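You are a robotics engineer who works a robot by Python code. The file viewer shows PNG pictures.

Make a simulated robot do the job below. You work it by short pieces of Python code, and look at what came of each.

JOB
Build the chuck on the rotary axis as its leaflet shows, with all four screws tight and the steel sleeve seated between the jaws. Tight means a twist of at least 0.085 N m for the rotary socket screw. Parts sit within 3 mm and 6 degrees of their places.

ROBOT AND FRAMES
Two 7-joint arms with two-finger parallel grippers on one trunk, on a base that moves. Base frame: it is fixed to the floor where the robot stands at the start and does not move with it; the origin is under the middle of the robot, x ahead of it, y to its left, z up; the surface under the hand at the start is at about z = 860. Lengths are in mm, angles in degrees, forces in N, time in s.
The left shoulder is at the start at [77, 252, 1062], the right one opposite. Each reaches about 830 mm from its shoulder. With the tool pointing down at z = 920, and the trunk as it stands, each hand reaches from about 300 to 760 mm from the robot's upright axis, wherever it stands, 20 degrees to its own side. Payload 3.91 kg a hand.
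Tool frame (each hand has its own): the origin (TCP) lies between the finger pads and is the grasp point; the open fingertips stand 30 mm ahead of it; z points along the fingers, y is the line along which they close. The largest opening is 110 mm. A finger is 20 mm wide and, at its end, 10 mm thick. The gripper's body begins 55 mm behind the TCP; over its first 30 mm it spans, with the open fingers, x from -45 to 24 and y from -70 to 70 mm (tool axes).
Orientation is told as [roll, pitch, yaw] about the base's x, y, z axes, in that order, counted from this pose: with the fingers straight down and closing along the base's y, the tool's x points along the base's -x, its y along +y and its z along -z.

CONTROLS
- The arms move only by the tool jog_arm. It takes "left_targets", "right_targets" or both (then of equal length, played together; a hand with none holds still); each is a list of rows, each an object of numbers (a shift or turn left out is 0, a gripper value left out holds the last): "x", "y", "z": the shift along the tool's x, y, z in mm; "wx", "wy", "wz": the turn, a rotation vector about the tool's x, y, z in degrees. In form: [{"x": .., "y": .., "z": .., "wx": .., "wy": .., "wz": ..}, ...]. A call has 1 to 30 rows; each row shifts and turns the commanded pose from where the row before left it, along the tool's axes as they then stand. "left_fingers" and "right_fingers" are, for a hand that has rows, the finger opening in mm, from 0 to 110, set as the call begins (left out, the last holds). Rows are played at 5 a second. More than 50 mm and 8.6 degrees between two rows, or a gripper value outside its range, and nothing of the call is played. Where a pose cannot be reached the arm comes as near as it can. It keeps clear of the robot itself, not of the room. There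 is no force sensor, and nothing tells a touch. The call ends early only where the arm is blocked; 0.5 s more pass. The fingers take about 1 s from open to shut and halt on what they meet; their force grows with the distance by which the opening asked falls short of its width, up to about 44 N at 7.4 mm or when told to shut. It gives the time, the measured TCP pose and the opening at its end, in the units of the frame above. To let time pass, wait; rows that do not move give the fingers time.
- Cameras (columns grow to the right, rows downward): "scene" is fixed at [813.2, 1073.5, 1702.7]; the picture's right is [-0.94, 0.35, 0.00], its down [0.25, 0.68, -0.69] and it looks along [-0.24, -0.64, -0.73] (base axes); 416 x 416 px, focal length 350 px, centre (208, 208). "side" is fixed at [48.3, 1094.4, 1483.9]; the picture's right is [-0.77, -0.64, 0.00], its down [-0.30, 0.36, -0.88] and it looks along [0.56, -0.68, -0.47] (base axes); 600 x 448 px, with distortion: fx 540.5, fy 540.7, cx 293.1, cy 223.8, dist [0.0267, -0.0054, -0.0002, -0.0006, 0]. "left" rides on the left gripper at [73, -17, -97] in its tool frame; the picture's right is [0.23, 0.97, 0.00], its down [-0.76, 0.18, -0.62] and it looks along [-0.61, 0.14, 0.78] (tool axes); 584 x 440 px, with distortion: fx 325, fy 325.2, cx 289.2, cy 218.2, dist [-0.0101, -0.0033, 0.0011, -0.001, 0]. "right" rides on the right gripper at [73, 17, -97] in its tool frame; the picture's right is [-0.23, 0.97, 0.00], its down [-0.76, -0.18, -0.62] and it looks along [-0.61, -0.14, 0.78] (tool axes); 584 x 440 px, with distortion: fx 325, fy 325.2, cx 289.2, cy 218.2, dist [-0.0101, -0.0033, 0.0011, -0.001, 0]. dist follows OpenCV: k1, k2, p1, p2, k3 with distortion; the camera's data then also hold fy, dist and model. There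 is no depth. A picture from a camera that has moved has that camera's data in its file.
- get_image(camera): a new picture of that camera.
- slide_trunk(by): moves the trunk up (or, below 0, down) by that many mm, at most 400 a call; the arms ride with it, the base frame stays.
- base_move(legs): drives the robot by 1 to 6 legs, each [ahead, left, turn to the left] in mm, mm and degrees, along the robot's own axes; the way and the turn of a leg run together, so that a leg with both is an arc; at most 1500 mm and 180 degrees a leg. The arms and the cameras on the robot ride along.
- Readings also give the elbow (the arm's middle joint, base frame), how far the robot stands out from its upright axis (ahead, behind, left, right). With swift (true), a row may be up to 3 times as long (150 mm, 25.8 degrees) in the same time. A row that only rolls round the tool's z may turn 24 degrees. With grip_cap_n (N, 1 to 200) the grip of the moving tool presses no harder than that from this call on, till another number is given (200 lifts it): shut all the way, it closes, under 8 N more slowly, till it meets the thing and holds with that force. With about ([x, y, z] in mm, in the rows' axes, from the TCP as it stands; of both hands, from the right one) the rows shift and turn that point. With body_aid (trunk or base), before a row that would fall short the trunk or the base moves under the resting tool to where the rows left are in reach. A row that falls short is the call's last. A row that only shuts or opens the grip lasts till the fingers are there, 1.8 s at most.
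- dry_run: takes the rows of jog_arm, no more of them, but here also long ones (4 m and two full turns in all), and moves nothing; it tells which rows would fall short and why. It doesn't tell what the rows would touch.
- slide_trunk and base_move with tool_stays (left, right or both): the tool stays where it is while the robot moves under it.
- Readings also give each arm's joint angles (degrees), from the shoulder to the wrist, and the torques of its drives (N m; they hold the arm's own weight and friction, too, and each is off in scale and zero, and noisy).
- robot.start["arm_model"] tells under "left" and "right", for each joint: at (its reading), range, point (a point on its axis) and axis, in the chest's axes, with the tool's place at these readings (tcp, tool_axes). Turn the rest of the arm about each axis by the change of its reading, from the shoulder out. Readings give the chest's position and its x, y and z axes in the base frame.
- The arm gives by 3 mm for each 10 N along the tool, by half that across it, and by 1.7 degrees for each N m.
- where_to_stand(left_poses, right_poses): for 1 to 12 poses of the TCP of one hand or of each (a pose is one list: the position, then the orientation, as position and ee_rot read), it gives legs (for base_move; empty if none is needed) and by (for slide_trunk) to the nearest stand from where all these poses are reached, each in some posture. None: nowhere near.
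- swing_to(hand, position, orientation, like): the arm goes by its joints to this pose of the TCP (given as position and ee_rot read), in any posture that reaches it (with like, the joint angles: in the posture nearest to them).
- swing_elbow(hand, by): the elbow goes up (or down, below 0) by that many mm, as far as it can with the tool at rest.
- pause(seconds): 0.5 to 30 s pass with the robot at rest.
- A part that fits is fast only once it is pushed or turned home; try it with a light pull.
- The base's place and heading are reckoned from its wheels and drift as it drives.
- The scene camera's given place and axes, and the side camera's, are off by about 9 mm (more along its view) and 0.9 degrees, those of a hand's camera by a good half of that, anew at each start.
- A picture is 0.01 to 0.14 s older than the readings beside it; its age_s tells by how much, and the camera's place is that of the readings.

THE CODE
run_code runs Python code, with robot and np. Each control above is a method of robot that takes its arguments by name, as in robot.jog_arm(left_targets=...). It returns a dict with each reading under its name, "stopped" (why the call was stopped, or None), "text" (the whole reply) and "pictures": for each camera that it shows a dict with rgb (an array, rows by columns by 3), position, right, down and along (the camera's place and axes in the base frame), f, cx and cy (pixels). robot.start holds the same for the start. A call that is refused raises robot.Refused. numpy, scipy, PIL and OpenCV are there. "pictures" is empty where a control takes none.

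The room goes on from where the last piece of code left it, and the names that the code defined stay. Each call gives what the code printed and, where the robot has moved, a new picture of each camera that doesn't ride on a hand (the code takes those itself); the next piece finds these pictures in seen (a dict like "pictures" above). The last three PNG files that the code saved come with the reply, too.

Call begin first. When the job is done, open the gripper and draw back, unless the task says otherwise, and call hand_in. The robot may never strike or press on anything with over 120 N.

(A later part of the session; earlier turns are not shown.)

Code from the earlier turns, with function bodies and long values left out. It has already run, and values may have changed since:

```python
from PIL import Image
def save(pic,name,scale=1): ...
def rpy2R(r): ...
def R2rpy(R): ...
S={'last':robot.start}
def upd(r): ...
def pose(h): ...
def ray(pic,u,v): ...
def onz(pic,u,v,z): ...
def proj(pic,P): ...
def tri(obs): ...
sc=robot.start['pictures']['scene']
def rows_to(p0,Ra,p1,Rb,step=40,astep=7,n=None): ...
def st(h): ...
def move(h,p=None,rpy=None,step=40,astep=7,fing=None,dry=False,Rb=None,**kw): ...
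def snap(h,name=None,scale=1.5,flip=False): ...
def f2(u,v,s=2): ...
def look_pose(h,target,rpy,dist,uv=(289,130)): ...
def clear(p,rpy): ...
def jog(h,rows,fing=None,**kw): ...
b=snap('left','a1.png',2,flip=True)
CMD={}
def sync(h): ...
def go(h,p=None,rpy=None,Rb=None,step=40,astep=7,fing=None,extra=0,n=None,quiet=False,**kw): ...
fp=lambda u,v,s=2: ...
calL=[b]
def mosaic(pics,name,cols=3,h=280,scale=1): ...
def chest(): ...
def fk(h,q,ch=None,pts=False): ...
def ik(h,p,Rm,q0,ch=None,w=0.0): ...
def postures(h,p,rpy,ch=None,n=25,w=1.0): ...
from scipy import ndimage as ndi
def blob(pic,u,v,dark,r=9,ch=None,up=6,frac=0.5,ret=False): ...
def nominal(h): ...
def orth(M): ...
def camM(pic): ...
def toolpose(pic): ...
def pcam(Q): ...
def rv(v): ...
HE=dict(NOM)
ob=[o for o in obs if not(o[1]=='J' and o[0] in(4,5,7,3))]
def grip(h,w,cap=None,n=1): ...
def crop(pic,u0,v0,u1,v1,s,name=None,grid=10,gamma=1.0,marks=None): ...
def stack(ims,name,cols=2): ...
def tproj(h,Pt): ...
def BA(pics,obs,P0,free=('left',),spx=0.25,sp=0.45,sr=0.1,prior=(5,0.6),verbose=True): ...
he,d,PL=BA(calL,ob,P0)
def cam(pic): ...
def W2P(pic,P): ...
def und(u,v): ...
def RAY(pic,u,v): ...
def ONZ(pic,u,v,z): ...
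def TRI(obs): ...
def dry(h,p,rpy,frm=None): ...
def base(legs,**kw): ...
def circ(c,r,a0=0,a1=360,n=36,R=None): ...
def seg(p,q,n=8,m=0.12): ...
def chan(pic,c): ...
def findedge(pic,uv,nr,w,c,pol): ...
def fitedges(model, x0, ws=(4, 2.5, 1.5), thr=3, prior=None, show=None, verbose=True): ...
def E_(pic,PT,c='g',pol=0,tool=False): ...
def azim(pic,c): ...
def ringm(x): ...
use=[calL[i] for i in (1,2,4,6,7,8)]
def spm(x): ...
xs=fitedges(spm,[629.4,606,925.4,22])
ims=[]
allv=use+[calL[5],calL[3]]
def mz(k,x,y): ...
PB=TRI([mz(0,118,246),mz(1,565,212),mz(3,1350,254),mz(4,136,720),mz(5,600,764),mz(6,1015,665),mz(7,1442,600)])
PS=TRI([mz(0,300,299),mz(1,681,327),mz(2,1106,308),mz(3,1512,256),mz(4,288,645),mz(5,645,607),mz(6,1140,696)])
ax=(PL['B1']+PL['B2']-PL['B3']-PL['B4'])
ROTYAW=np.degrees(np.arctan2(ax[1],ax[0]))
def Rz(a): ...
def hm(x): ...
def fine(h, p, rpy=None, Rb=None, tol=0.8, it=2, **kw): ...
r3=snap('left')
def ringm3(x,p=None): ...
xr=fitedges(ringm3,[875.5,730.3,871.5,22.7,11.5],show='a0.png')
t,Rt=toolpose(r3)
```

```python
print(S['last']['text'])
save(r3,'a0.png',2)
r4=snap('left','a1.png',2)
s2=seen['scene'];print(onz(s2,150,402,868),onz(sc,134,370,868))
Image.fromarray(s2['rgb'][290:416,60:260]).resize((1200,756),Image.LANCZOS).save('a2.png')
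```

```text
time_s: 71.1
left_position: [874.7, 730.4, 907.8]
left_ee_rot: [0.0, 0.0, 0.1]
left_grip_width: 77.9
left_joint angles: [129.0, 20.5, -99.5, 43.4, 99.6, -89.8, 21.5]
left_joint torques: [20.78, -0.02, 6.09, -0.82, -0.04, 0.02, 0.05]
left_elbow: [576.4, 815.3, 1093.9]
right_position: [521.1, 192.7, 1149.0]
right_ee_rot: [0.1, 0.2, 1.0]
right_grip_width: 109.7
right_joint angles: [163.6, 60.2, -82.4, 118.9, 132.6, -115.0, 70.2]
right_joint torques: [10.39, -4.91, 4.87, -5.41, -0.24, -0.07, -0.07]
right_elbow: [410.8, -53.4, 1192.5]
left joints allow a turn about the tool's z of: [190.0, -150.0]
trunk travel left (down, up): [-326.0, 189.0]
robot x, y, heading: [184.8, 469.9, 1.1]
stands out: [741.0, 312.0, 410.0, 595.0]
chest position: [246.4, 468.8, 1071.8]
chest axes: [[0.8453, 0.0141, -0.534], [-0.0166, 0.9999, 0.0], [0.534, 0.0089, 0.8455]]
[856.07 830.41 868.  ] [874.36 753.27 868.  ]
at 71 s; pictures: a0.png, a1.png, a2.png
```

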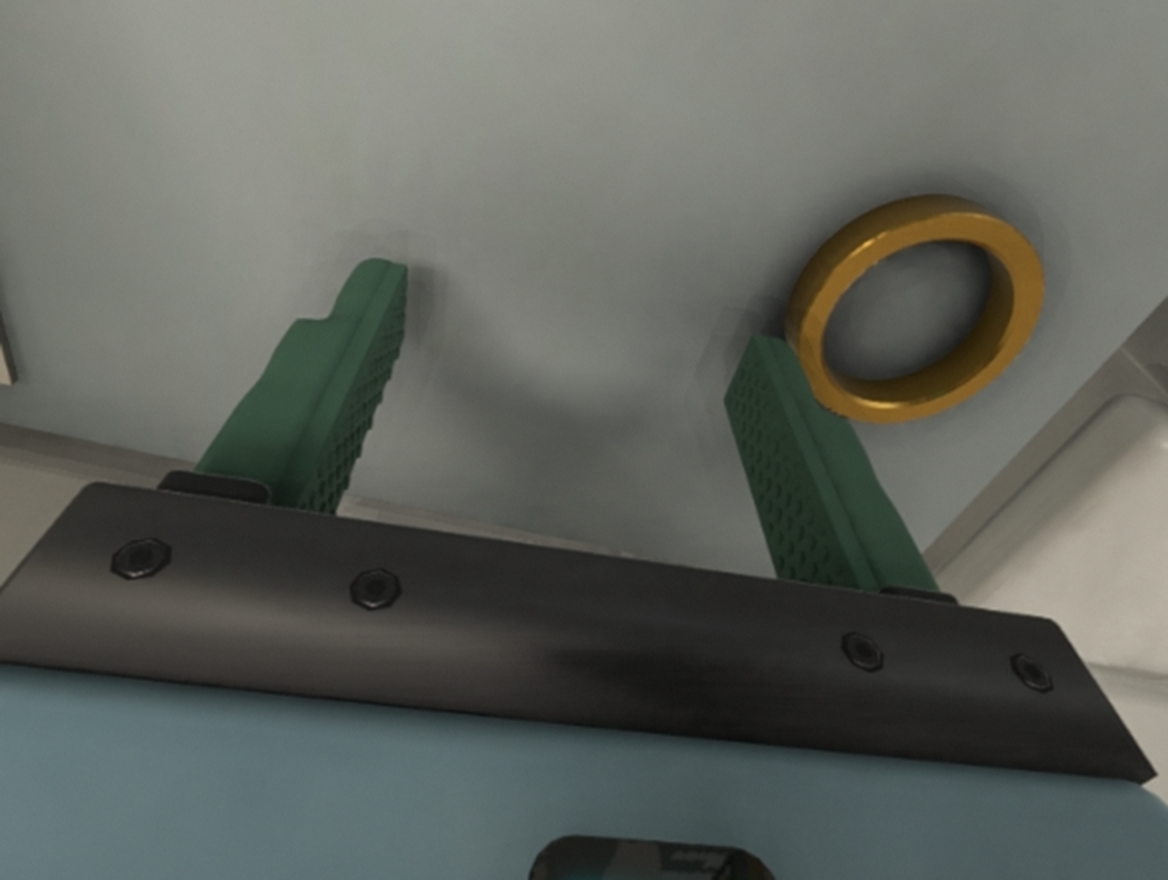

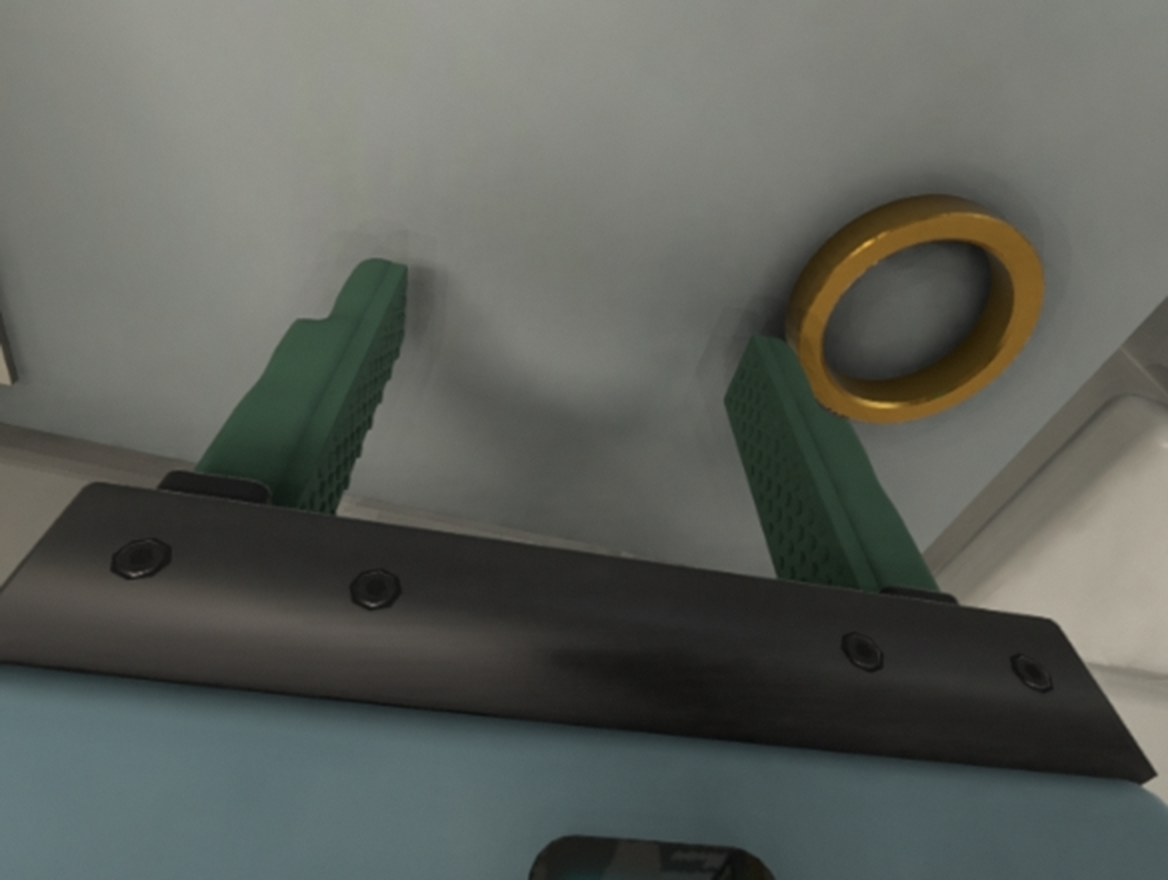

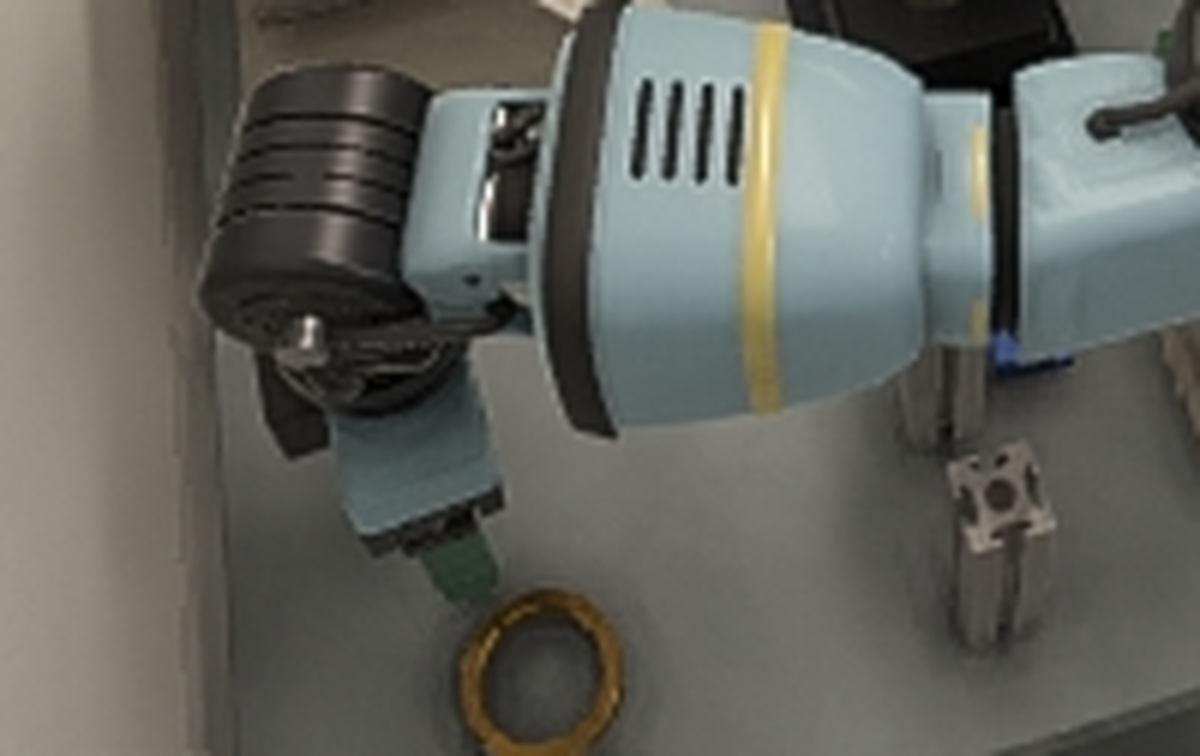

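```python
def ringfit(p,c,show='a0.png',ws=(6,3,1.5)):
    def m(x):
        A=azim(p,c);c0=[x[0],x[1],x[2]];c1=[x[0],x[1],x[2]-x[4]]
        return [E_(p,circ(c0,29,A+110,A+250,20),'rb',-1),E_(p,circ(c0,x[3],A-80,A+80,20),'rb',1),E_(p,circ(c1,29,A-50,A+50,12),'g',1),E_(p,circ(c1,x[3],A+130,A+230,12),'g',-1)]
    return fitedges(m,[c[0],c[1],c[2],22.7,11.5],ws=ws,show=show)
c0=ONZ(r4,921/2,322/2,871.5);print(c0)
xr=ringfit(r4,c0,None)
go('left',[872,732,945],[0,0,0])
fine('left',[xr[0]-3,xr[1],945],[0,0,0],fing=85)
r5=snap('left')
xr=ringfit(r5,xr[:3])
```

```text
[854.99 811.12 871.5 ]
fit [856.85 810.72 871.49  22.65  11.3 ] n 58 med 0.11 inl 1.0
left [870.1 732.3 947.3] [0.0, 0.0, 0.1] err [-1.9  0.3  2.3] [0.  0.  0.1] g 77.9 J [132  21 -98  44 100 -94  22] elb [ 577  816 1112]
left [853.4 811.4 944.9] [0.0, 0.0, 0.1] err [-0.45  0.68 -0.1 ] cmd [ 0.84 -0.3  -0.8 ] g 84.7 J [131  31 -98  50  98 -93  17]
fit [858.25 811.92 870.96  22.8   11.7 ] n 64 med 0.01 inl 1.0
at 73 s; pictures: scene, side, a0.png
```

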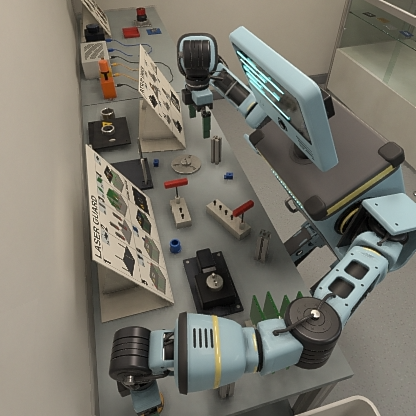

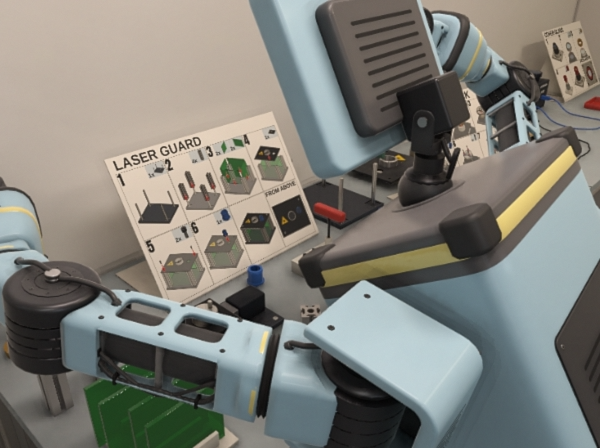

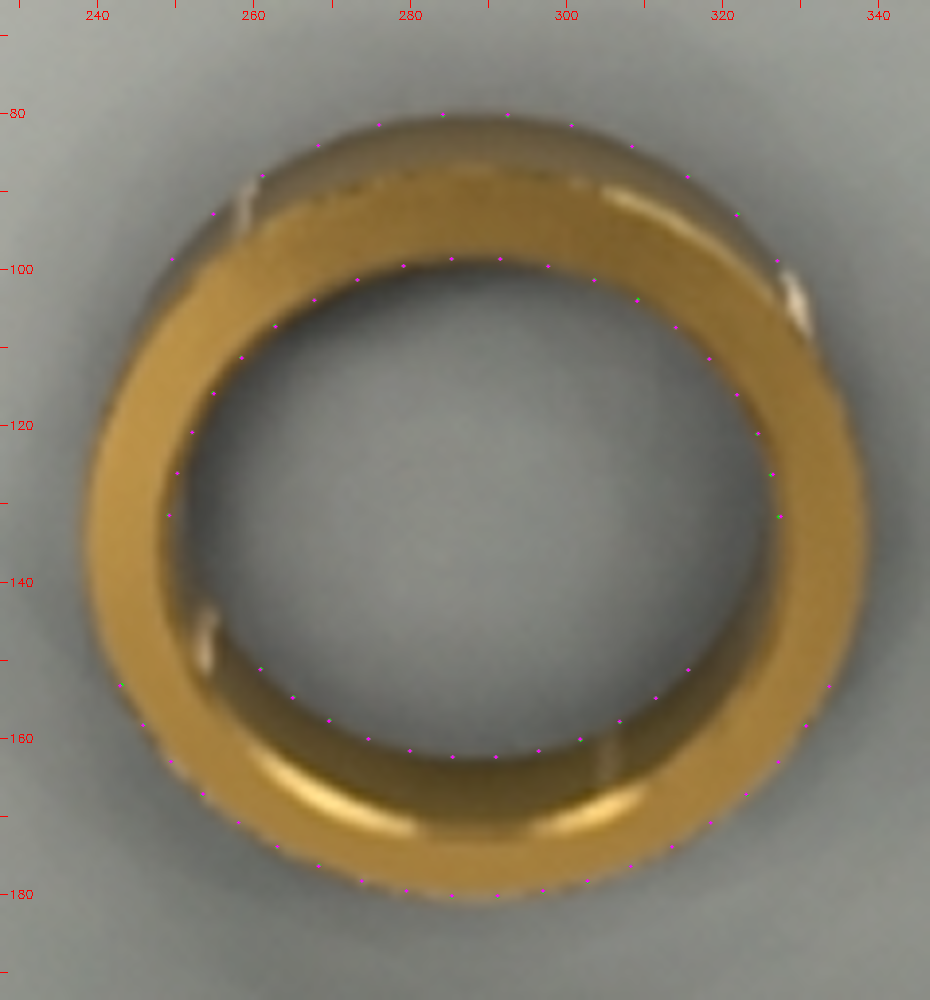

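```python
fine('left',[857.7,811.5,908],[0,0,0],fing=78,step=15)
r6=snap('left','a1.png',1.5)
xr=ringfit(r6,xr[:3])
t,Rt=toolpose(r6);print(Rt.T@(xr[:3]-t))
```

```text
left [858.5 811.3 907.2] [0.0, 0.0, 0.2] err [ 0.8 -0.2 -0.8] cmd [ 0.24 -0.4  -0.8 ] g 77.9 J [128  31 -97  49  96 -90  17]
fit [858.35 812.3  871.15  22.67  11.59] n 64 med 0.11 inl 0.98
[-0.74  0.51 36.35]
at 76 s; pictures: scene, side, a1.png, a0.png
```

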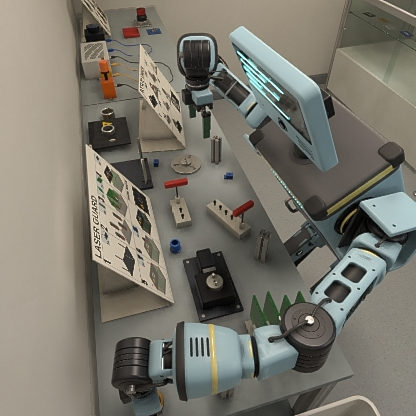

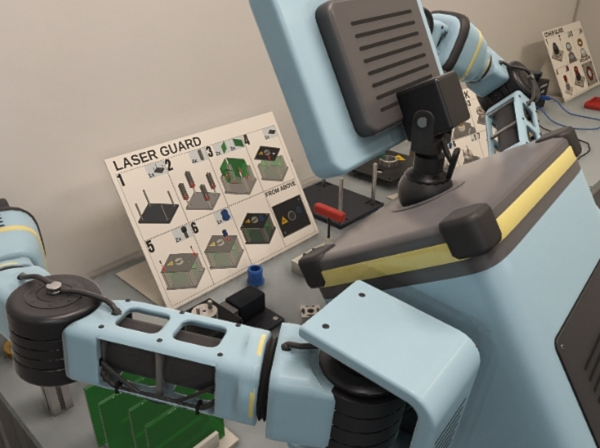

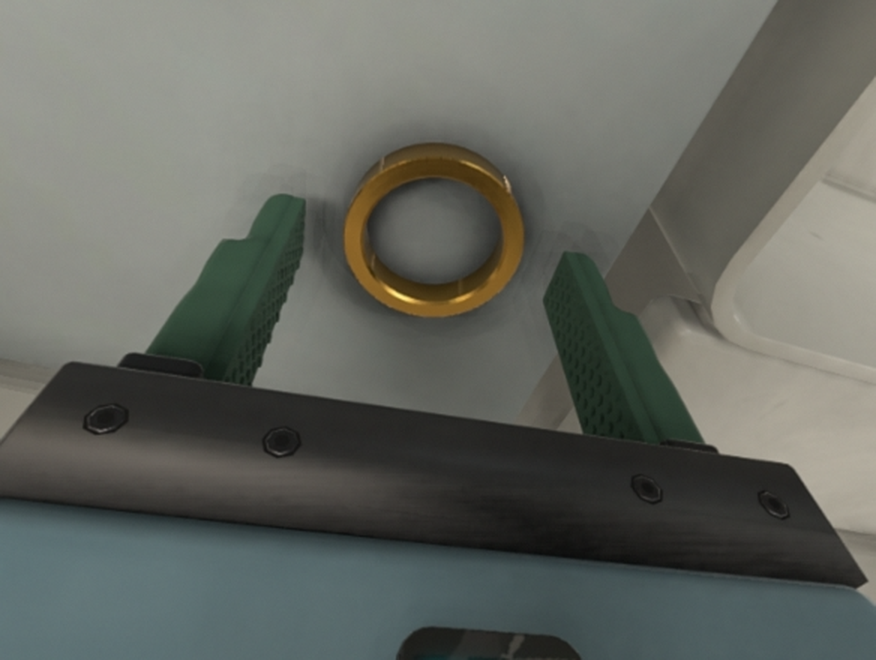

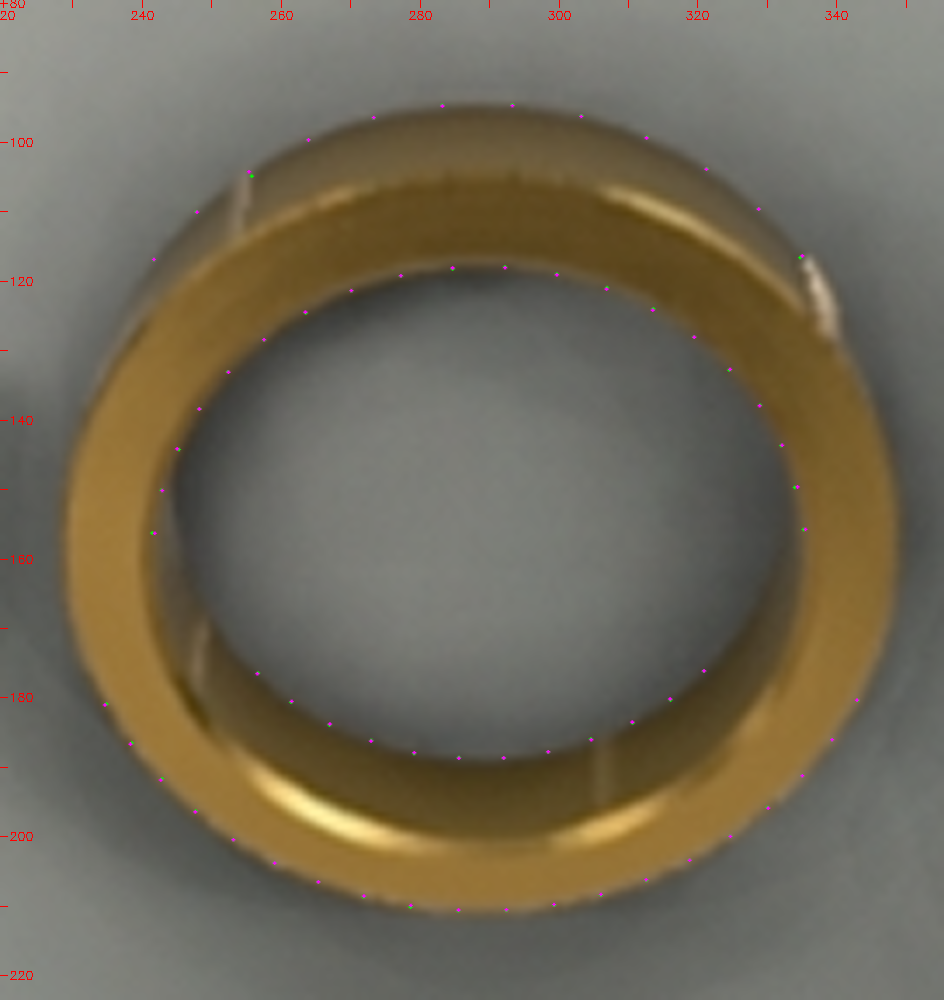

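```python
def rel(h,d,**kw): return go(h,CMD[h][0]+np.array(d,float),**kw)
rel('left',[0.5,0.5,-15.3],step=8,extra=1)
print(grip('left',0,cap=30,n=1))
r7=snap('left')
rel('left',[0,0,25],step=10)
r8=snap('left','a1.png',1.5)
def heldring(p,x0,show='a0.png'):
    def m(x):
        Rr=rv([x[3],x[4],0])@np.diag([1,-1,-1.]);c0=np.array(x[:3]);c1=c0-Rr[:,2]*11.6;A=13
        return [E_(p,circ(c0,29,A+115,A+215,14,Rr),'rb',-1,1),E_(p,circ(c0,22.67,A-70,A+60,20,Rr),'rb',1,1),E_(p,circ(c1,29,A-50,A+40,12,Rr),'g',1,1),E_(p,circ(c1,22.67,A+130,A+230,12,Rr),'g',-1,1)]
    return fitedges(m,x0,show=show,prior=[5,5,5,2,2])
xh=heldring(r7,[0,0,21,0,0],None);xh=heldring(r8,xh)
```

```text
left [858.  811.8 894.2] [0.0, 0.0, 0.2] err [-0.44  0.2   2.3 ] [0.  0.  0.2] g 77.9 J [126  31 -97  49  96 -89  17] elb [ 555  873 1087]
56.6
left [857.2 811.  916.3] [0.0, 0.0, 0.1] err [-1.24 -0.6  -0.6 ] [0.  0.  0.1] g 56.6 J [128  31 -96  49  96 -91  17] elb [ 554  871 1098]
fit [-0.08  0.11 21.19 -0.16 -0.07] n 56 med 0.12 inl 1.0
fit [-0.28  0.18 21.71 -0.12 -0.63] n 54 med 0.11 inl 0.96
at 79 s; pictures: scene, side, a1.png, a0.png
```

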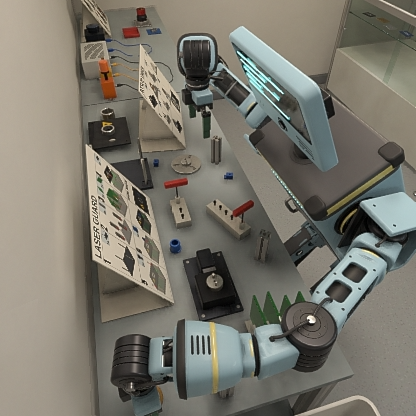

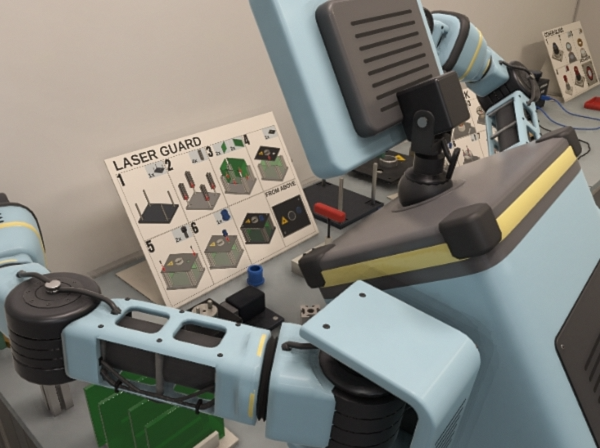

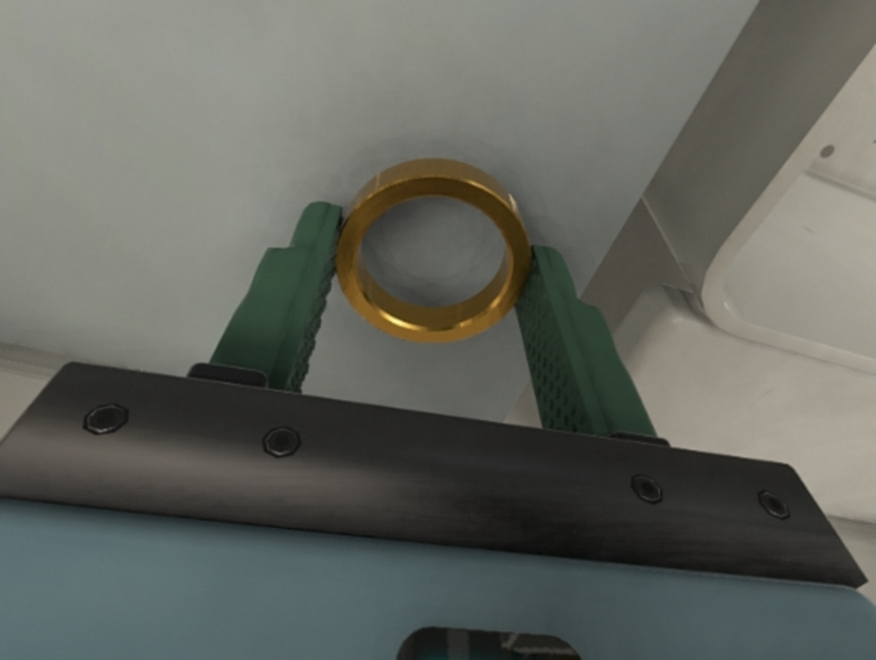

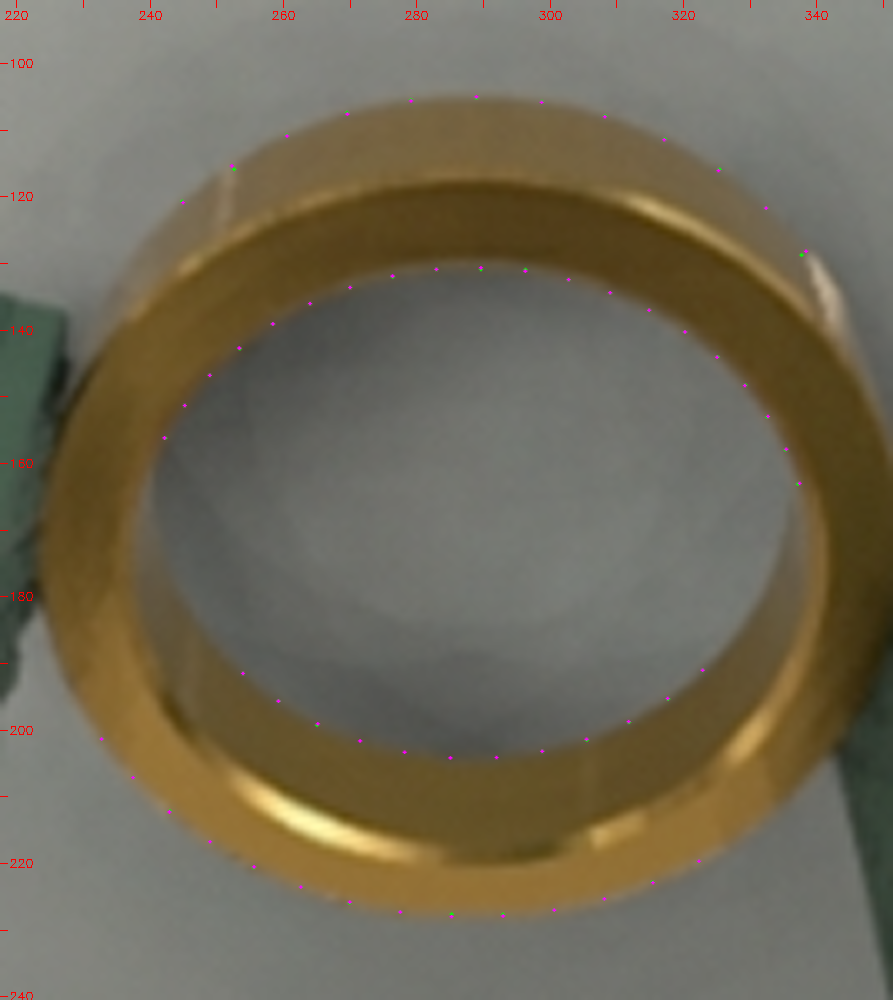

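```python
go('left',[840,800,1030],[0,0,0],step=25)
go('left',[740,720,1040],[0,0,0],step=30)
go('left',[640,625,1030],[0,0,0],step=30)
fine('left',[605,606,1000],[0,0,0],step=20)
r9=snap('left','a1.png',1.5)
C0=np.array([629.45,605.98,925.3])
BOLT={k:Rz(-ROTYAW)@(PL[k]-C0) for k in ('B1','B2','B3','B4')};print(BOLT)
xh=heldring(r9,xh,None)
```

```text
left [ 838.   799.1 1028.8] [0.0, 0.0, 0.2] err [-2.  -0.9 -1.2] [0.  0.  0.2] g 56.6 J [ 137   31  -91   50   96 -103   20] elb [ 546  871 1144]
left [ 739.7  721.  1040.8] [0.0, 0.0, 0.2] err [-0.3  1.   0.8] [0.  0.  0.2] g 56.6 J [ 138   40  -86   86  102 -105   47] elb [ 516  914 1146]
left [ 638.1  625.7 1031.1] [0.1, 0.0, 0.1] err [-1.9  0.7  1.1] [0.1 0.  0.1] g 56.6 J [ 138   37  -82  109  108 -102   74] elb [ 525  905 1145]
left [ 603.2  607.7 1000.6] [-0.1, -0.1, 0.2] err [-1.8  1.7  0.6] cmd [-0.16  0.96  1.12] g 56.6 J [135  37 -83 117 107 -98  82]
{'B1': array([ 57.92, -47.98, -55.58]), 'B2': array([ 57.73,  48.01, -55.55]), 'B3': array([-117.66,  -47.95,  -55.15]), 'B4': array([-117.  ,   47.98,  -54.36])}
fit [-0.15 -0.13 21.3  -1.02 -0.25] n 34 med 0.09 inl 1.0
at 85 s; pictures: scene, side, a1.png
```

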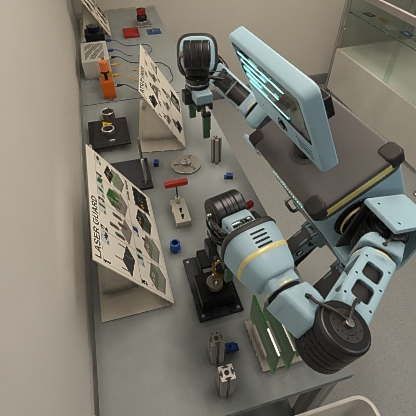

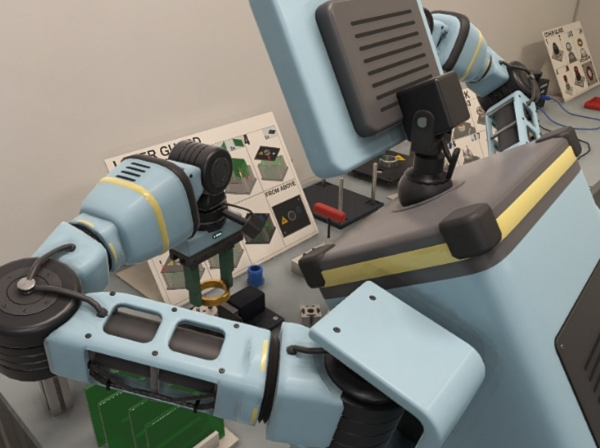

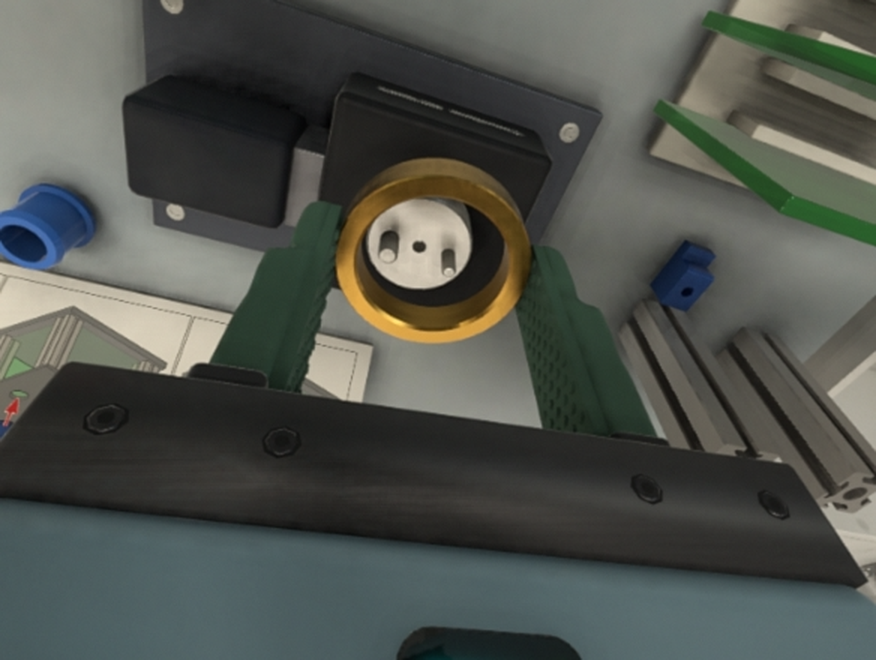

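```python
def clean(pic,PT,c,pol,extra=None):
    return E_(pic,PT,c,pol)
def basem(x):
    out=[];Rr=Rz(ROTYAW+x[5]);z=x[4]
    C=[C0+Rr@np.array(q) for q in [(x[0],x[2],z),(x[0],x[3],z),(x[1],x[3],z),(x[1],x[2],z)]]
    for p in calL:
        t,_=cam(p)
        for k in range(4):
            a_,b_=C[k],C[(k+1)%4];n_=Rz(-90)@(b_-a_)
            dz=np.array([0,0,0 if (t-a_)@n_<0 else -x[6]])
            out.append(E_(p,seg(a_+dz,b_+dz,12,0.05),'g',1))
    return out
xb=fitedges(basem,[66,-125.5,-56,56,-55.6,0,9.5],ws=(3,2,1.2),thr=6)
```

```text
fit [  69.93 -129.63  -59.77   43.96  -56.72    0.1    61.51] n 171 med 0.09 inl 0.99
at 85 s; pictures: none, as the robot has not moved
```

```python
for q in [(488,775),(573,538),(984,642)]: print(Rz(-ROTYAW)@(ONZ(b,*fp(*q),869.5)-C0))
def basem(x):
    out=[];Rr=Rz(ROTYAW);z=x[4]
    C=[C0+Rr@np.array(q) for q in [(x[0],x[2],z),(x[0],x[3],z),(x[1],x[3],z),(x[1],x[2],z)]]
    for p in calL:
        t,_=cam(p)
        for k in range(4):
            a_,b_=C[k],C[(k+1)%4];n_=Rz(-90)@(b_-a_)
            dz=np.array([0,0,0 if (t-a_)@n_<0 else -x[5]])
            out.append(E_(p,seg(a_+dz,b_+dz,12,0.05),'g',1))
    return out
xb=fitedges(basem,[70,-130,-60,60,-56,9],ws=(2.5,1.5,1.2),thr=6,prior=[2,2,2,2,2,2])
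def boltm(x):
    return [E_(calL[i],circ(C0+Rz(ROTYAW)@np.array([x[0] if k in('B1','B2') else x[1],x[2]*(1 if k in('B2','B4') else -1),x[3]]),x[4],n=10),'g',-1) for i,k,u,v in ob if k[0]=='B']
xbo=fitedges(boltm,[57.8,-117.5,48,-55.4,4.5],ws=(2,1.2))
def hm2(x): return [E_(p,circ(C0,x[0],n=10),'g',1) for p in use]
fitedges(hm2,[2.7],ws=(2,1.2))
```

```text
[ 68.45  59.42 -55.8 ]
[ 69.52 -57.44 -55.8 ]
[-129.26  -59.19  -55.8 ]
fit [  69.84 -129.46  -59.75   59.88  -56.51    6.21] n 216 med 0.08 inl 0.99
fit [  57.78 -117.66   47.93  -55.16    4.4 ] n 178 med 0.08 inl 1.0
fit [2.73] n 60 med 0.08 inl 1.0
at 85 s; pictures: none, as the robot has not moved
```

```python
RR=Rz(ROTYAW)
def RW(q): return C0+np.array(q,float)@RR.T
def occl(pic):
    if 'occ' not in pic:
        f=ndi.gaussian_filter(pic['rgb'].astype(np.float32),(1,1,0));r_,g_,b_=f[...,0],f[...,1],f[...,2]
        m=((g_-r_)>0.16*g_+2)&((g_-b_)>2)
        m|=((r_-b_)>0.42*r_)&(r_>45)
        vv,uu=np.mgrid[:440,:584]
        m|=(vv>(236+0.127*(uu-40) if pic['hand']=='left' else 325-0.13*uu-22))
        pic['occ']=ndi.binary_dilation(ndi.binary_opening(m,iterations=1),iterations=4)
    return pic['occ']
def rot_edges(t,parts):
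    L=[]
    if 'base' in parts:
        C=[RW(q) for q in [(69.84,-59.8,-56.5),(69.84,59.8,-56.5),(-129.46,59.8,-56.5),(-129.46,-59.8,-56.5)]]
        for k in range(4):
            a_,b_=C[k],C[(k+1)%4];n_=Rz(-90)@(b_-a_);dz=np.array([0,0,0 if (t-a_)@n_<0 else -6.2])
            L.append((seg(a_+dz,b_+dz,16,0.04),'g',1))
        for q in [(57.78,47.93),(57.78,-47.93),(-117.66,47.93),(-117.66,-47.93)]: L.append((circ(RW([*q,-55.16]),4.4,n=10),'g',-1))
    if 'spindle' in parts:
        A=np.degrees(np.arctan2(t[1]-C0[1],t[0]-C0[0]))
        L+=[(circ(C0,21.27,A+100,A+260,20),'g',-1),(circ(C0,2.73,n=12),'g',1)]
    return L
def hidden(t,P,cyls):
    # cyls: (centre xy, radius, z0, z1) in the world
    h=np.zeros(len(P),bool)
    for c_,r_,z0,z1 in cyls:
        for z in np.linspace(z0,z1,4):
            s=(z-t[2])/(P[:,2]-t[2]);Q=t+(P-t)*s[:,None]
            h|=(s<0.995)&(np.hypot(Q[:,0]-c_[0],Q[:,1]-c_[1])<r_)
    return h
def inbox(t,P,lo,hi):
    tl=(t-C0)@RR;Pl=(P-C0)@RR;D=Pl-tl
    a_=(np.array(lo)-tl)/D;b_=(np.array(hi)-tl)/D
    s0=np.minimum(a_,b_).max(1);s1=np.maximum(a_,b_).min(1)
    return (s0<s1)&(s0<0.99)
OFF={'t':np.zeros(3),'yaw':0.0}
def guess(pic):
    t,Rt=toolpose(pic);Q=Rz(OFF['yaw']);return C0+Q@(t-C0)+OFF['t'],Q@Rt
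def loc(pic,parts=('base','spindle'),cyls=(),ws=(4,2,1.2),show=None,more=None,sy=0.15,verbose=True,mask=None,st_=3):
    t0,Rt0=guess(pic);ht,hR=HE[pic['hand']];tc=t0+Rt0@ht
    pic['cam']=(tc,Rt0@hR);L=[]
    for (P,T),c_,pol in rot_edges(tc,parts)+(more(tc) if more else []):
        uv=W2P(pic,P);iu=np.clip(np.round(uv).astype(int),0,[583,439])
        ok=~occl(pic)[iu[:,1],iu[:,0]]&~hidden(tc,P,cyls)&~inbox(tc,P,[-47,-47,-56],[47,47,-17])&~inbox(tc,P,[-120,-25,-56],[-44,25,-15])&(uv.min(1)>3)&(uv[:,0]<580)
        if mask is not None: ok&=~mask[iu[:,1],iu[:,0]]
        if ok.any(): L.append(((P[ok],T[ok]),c_,pol))
    def m(x):
        Rt=rv(x[3:])@Rt0;pic['cam']=(t0+x[:3]+Rt@ht,Rt@hR);pic['true']=(t0+x[:3],Rt)
        return [E_(pic,*l) for l in L]
    x=fitedges(m,np.zeros(6),ws=ws,thr=5,prior=[st_,st_,st_,0.12,0.12,sy],show=show,verbose=verbose);m(x)
    return x
x=loc(r9,ws=(7,4,2,1.2),sy=1,show='a0.png');print(r9['true'][0],R2rpy(r9['true'][1]))
```

```text
fit [ 1.53 -0.44  0.35  0.04 -0.09 -0.1 ] n 76 med 0.17 inl 0.97
[ 605.44  606.19 1000.17] [-0.05 -0.11  0.07]
at 85 s; pictures: a0.png
```

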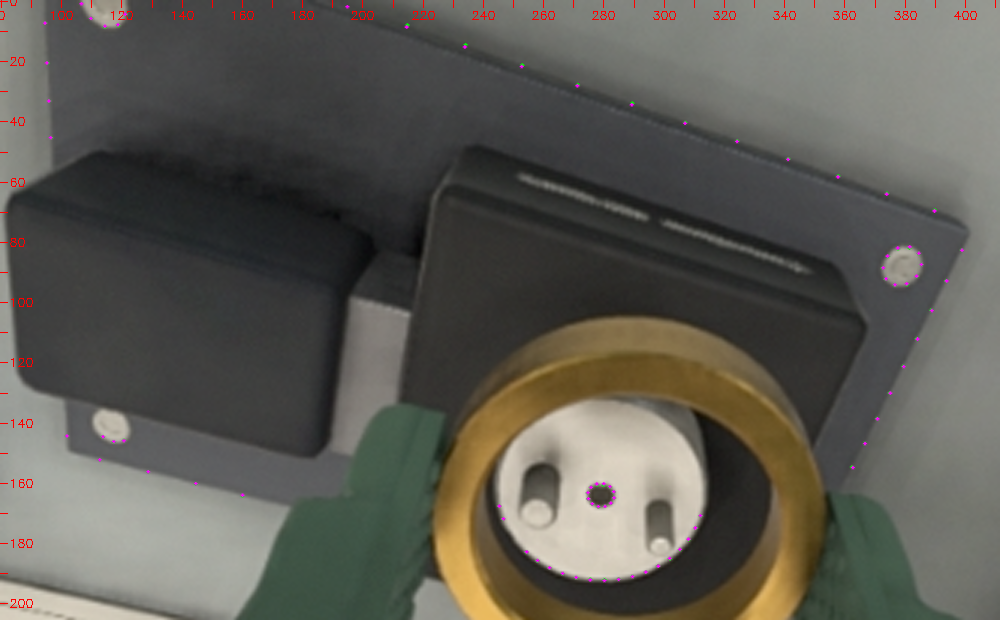

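```python
def setoff(pic):
    t,Rt=toolpose(pic);Q=Rz(OFF['yaw']);OFF['t']=pic['true'][0]-(C0+Q@(t-C0))
setoff(r9)
def servo(h,pt,target,Rb=None,tol=0.2,tolz=0.6,it=6,gain=1.0,show=None,**lk):
    # bring the tool point pt to target (rotary frame) by pictures
    for k in range(it):
        pic=snap(h);loc(pic,verbose=False,show=show,**lk);t,Rt=pic['true']
        e=np.array(target,float)-(t+Rt@np.array(pt,float))
        print('  e',e,'rpy',R2rpy(Rt))
        if np.hypot(*e[:2])<tol and abs(e[2])<tolz: break
        if k==it-1: break
        e2=e*gain
        if abs(e[2])<tolz*.6: e2[2]=0
        r=go(h,CMD[h][0]+Rz(-OFF['yaw'])@e2,quiet=True,step=10,extra=1)
        if r.get('bad'): break
    return pic,e
ringpt=[-0.2,0.1,33]
pic,e=servo('left',ringpt,[C0[0],C0[1],943],tol=0.5,tolz=1)
pic,e=servo('left',ringpt,[C0[0],C0[1],928.5],show='a0.png')
save(pic,'a1.png',1.5)
xh=heldring(pic,xh,None)
```

```text
e [ 23.76  -0.26 -24.18] rpy [-0.03 -0.12  0.09]
  e [-0.06 -0.37 -1.11] rpy [ 0.01 -0.03  0.19]
  e [ 0.28  0.53 -0.79] rpy [-0.   -0.08  0.18]
  e [-0.08 -0.36  0.62] rpy [ 0.04 -0.04  0.17]
  e [ -0.08  -0.35 -13.89] rpy [ 0.04 -0.04  0.18]
  e [-0.13 -0.41  0.  ] rpy [0.06 0.01 0.16]
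  e [-0.13 -0.43 -0.1 ] rpy [-0.02 -0.03  0.15]
  e [-0.95  0.77  0.1 ] rpy [-0.02  0.03  0.19]
  e [ 0.    0.5  -0.39] rpy [-0.02  0.    0.15]
  e [0.44 0.14 0.02] rpy [-0.05 -0.03  0.16]
fit [ 0.21 -0.15 20.85 -0.85 -0.18] n 34 med 0.12 inl 0.97
at 90 s; pictures: scene, side, a0.png, a1.png
```

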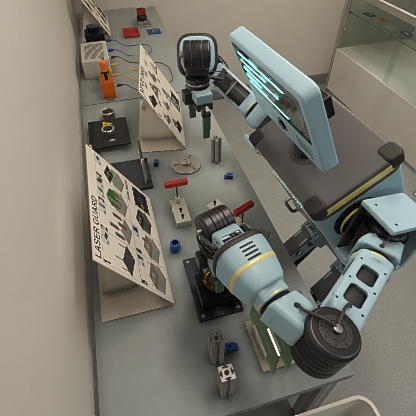

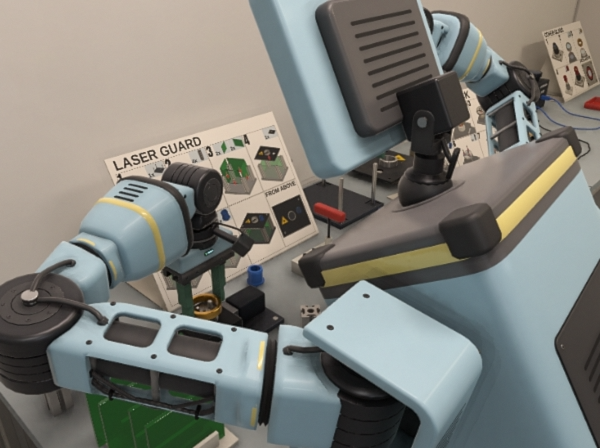

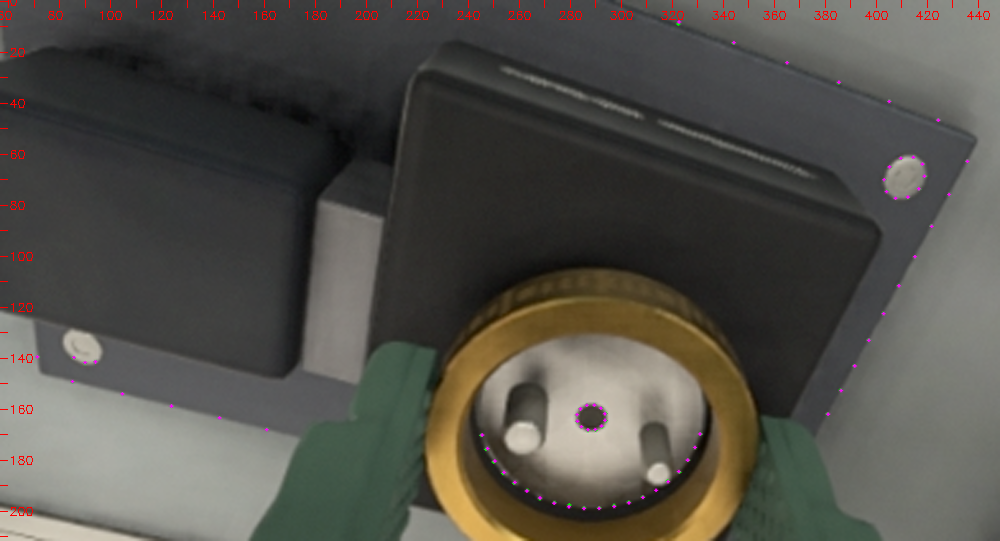

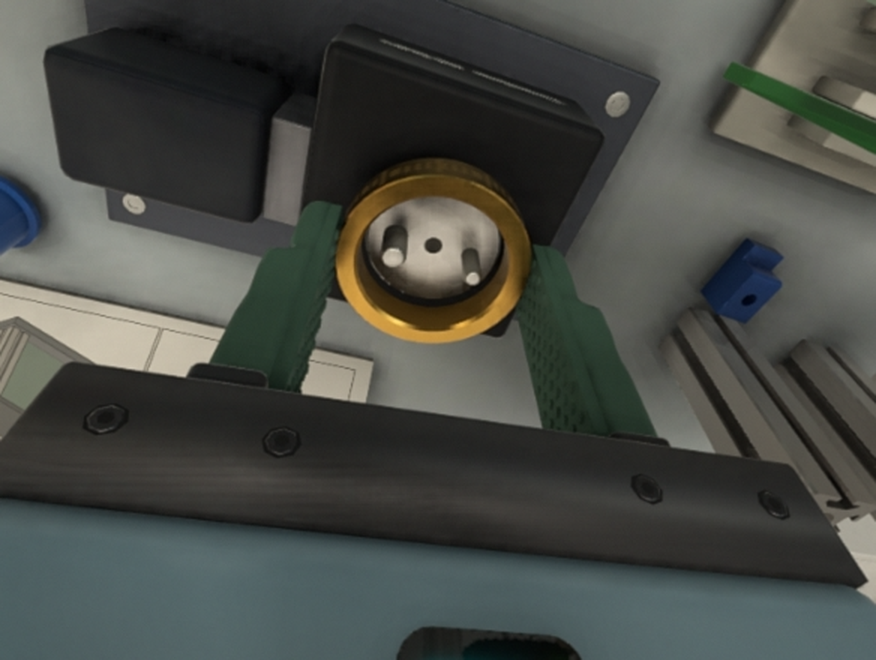

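```python
def where(h,pt,**lk):
    pic=snap(h);loc(pic,verbose=False,**lk);t,Rt=pic['true'];P=t+Rt@np.array(pt,float)
    print('  pt-C0',P-C0,'rpy',R2rpy(Rt),'lag',t-OFF['t']-CMD[h][0],'tq',S['last'][h+'_joint torques']);return pic,P
for dz in (-4,-3):
    rel('left',[0.1,0,dz],step=2,quiet=True,extra=1);pic,P=where('left',ringpt)
save(pic,'a1.png',1.5);xh=heldring(pic,xh,None)
```

```text
pt-C0 [-0.33 -0.26 -1.08] rpy [-0.01  0.04  0.16] lag [-0.22 -0.87  0.11] tq [14.32, -0.46, 8.81, -0.98, -0.02, 0.18, 0.05]
  pt-C0 [-0.34 -0.46 -3.66] rpy [ 0.02 -0.05  0.11] lag [-0.38 -1.08  0.53] tq [14.46, -0.03, 8.52, -0.85, -0.04, 0.13, 0.03]
fit [ 0.64 -0.27 20.05 -0.71  0.51] n 41 med 0.17 inl 0.88
at 92 s; pictures: scene, side, a1.png
```

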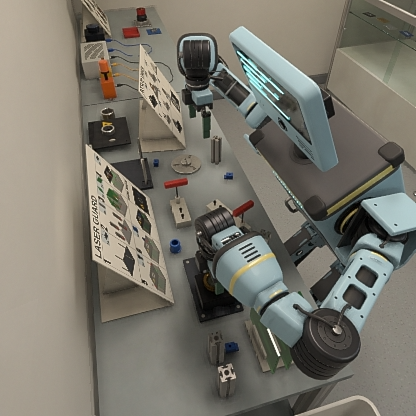

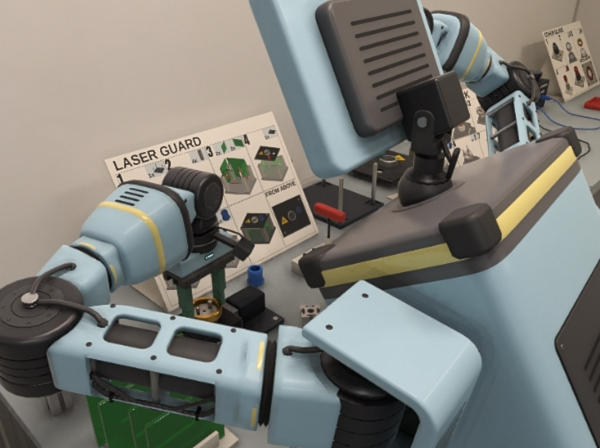

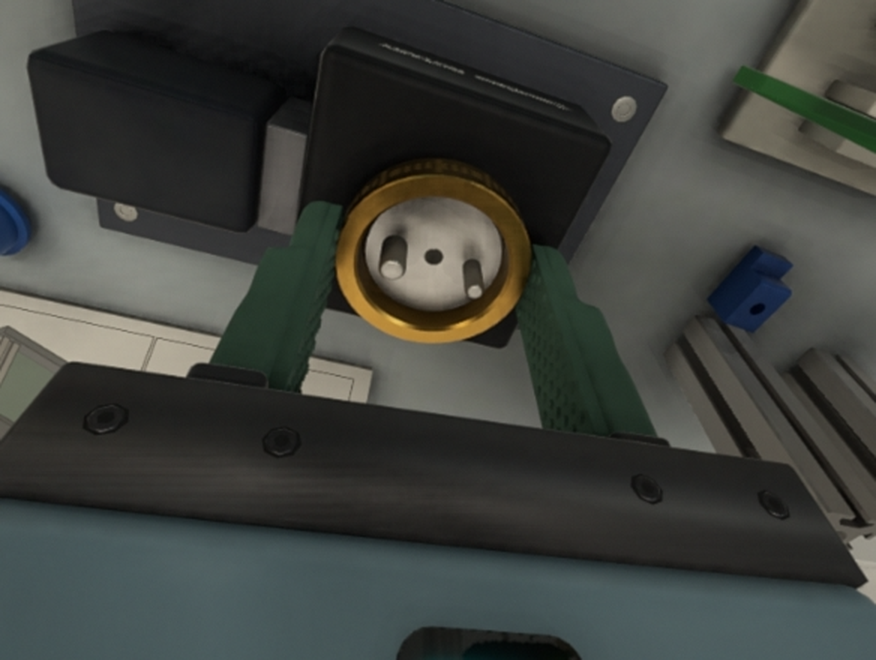

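```python
for dz in (-6,-5,-3,-2):
    rel('left',[0.05,0.05,dz],step=2,quiet=True,extra=1);pic,P=where('left',ringpt)
save(pic,'a1.png',1.5)
```

```text
pt-C0 [ -0.51  -0.03 -10.19] rpy [ 0.01 -0.07  0.16] lag [-0.6  -0.7  -0.01] tq [14.33, -0.04, 8.86, -0.83, 0.01, 0.11, 0.1]
  pt-C0 [ -0.06   0.62 -14.8 ] rpy [-0.03 -0.06  0.11] lag [-0.2  -0.08  0.39] tq [14.54, -0.1, 8.66, -0.62, -0.02, -0.09, 0.06]
  pt-C0 [ -0.58   0.39 -14.95] rpy [-0.05 -0.21  0.09] lag [-0.85 -0.35  3.23] tq [11.95, -0.61, 6.13, 0.32, 0.36, -0.21, 0.12]
  pt-C0 [ -0.33   0.45 -15.35] rpy [ 0.09 -0.34  0.16] lag [-0.73 -0.42  4.83] tq [10.62, -0.85, 4.97, -0.13, 0.33, -0.02, 0.1]
at 95 s; pictures: scene, side, a1.png
```

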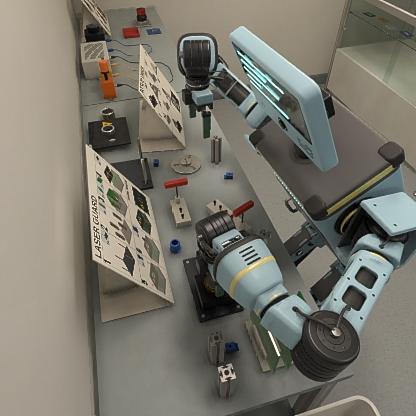

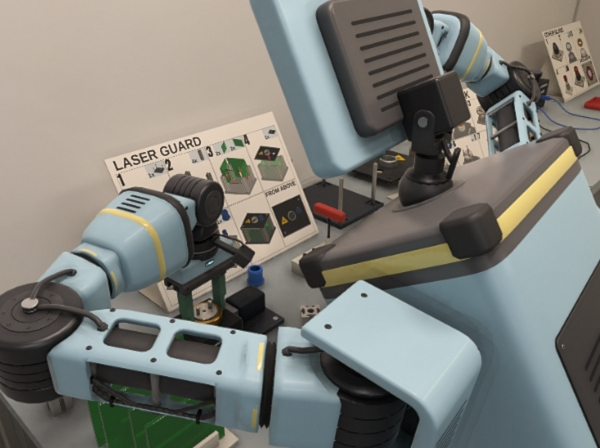

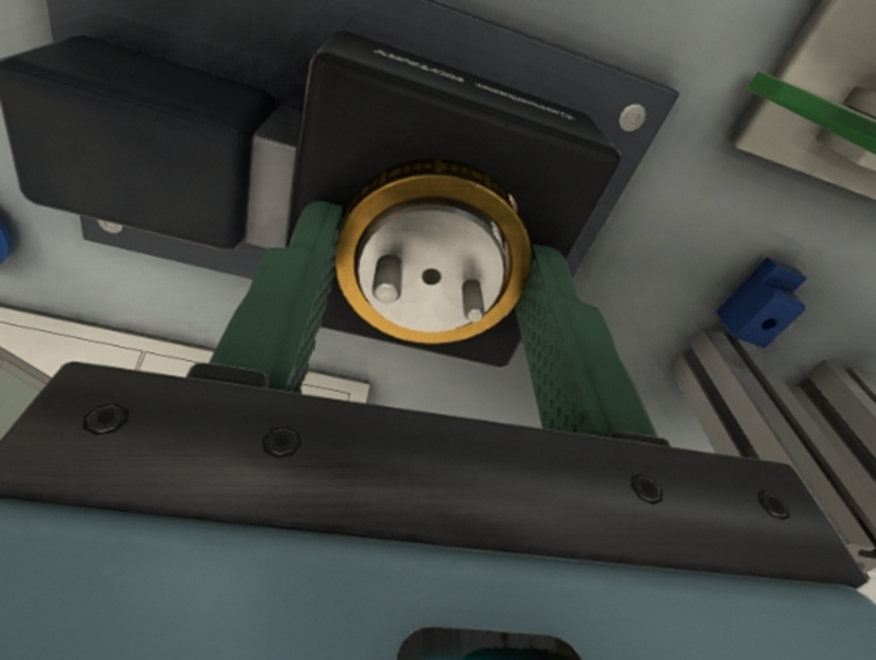

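```python
rel('left',[0,0,4],step=2,quiet=True)
grip('left',72,n=2)
rel('left',[0,0,50],step=15,quiet=True)
grip('left',100)
rp=[0,-30,0];p=look_pose('left',C0+[0,0,-8],rp,205,(289,130));print(p)
go('left',[p[0]+10,p[1],1020],[0,-15,0])
go('left',p,rp)
pic=snap('left','a1.png',1.5);loc(pic)
u,v=W2P(pic,C0)[0].astype(int)
crop(pic,u-90,v-70,u+90,v+50,6,'a0.png',gamma=0.6,marks=np.vstack([W2P(pic,circ(C0+[0,0,z],29)[0]) for z in(-15,-3.4)]));
```

```text
[577.93 605.04 992.49]
left [ 587.8  602.9 1019.9] [-0.1, -15.3, 0.3] err [-0.13 -2.14 -0.1 ] [-0.1  -0.3   0.27] g 99.9 J [138  38 -80 129  98 -98  90] elb [ 521  905 1155]
left [577.  603.7 991.9] [-0.1, -30.1, 0.3] err [-0.93 -1.34 -0.59] [-0.09 -0.1   0.25] g 99.9 J [137  39 -83 142  80 -97 101] elb [ 521  908 1146]
fit [-0.55  0.56 -0.4   0.09 -0.14  0.  ] n 32 med 0.09 inl 0.91
at 100 s; pictures: scene, side, a1.png, a0.png
```

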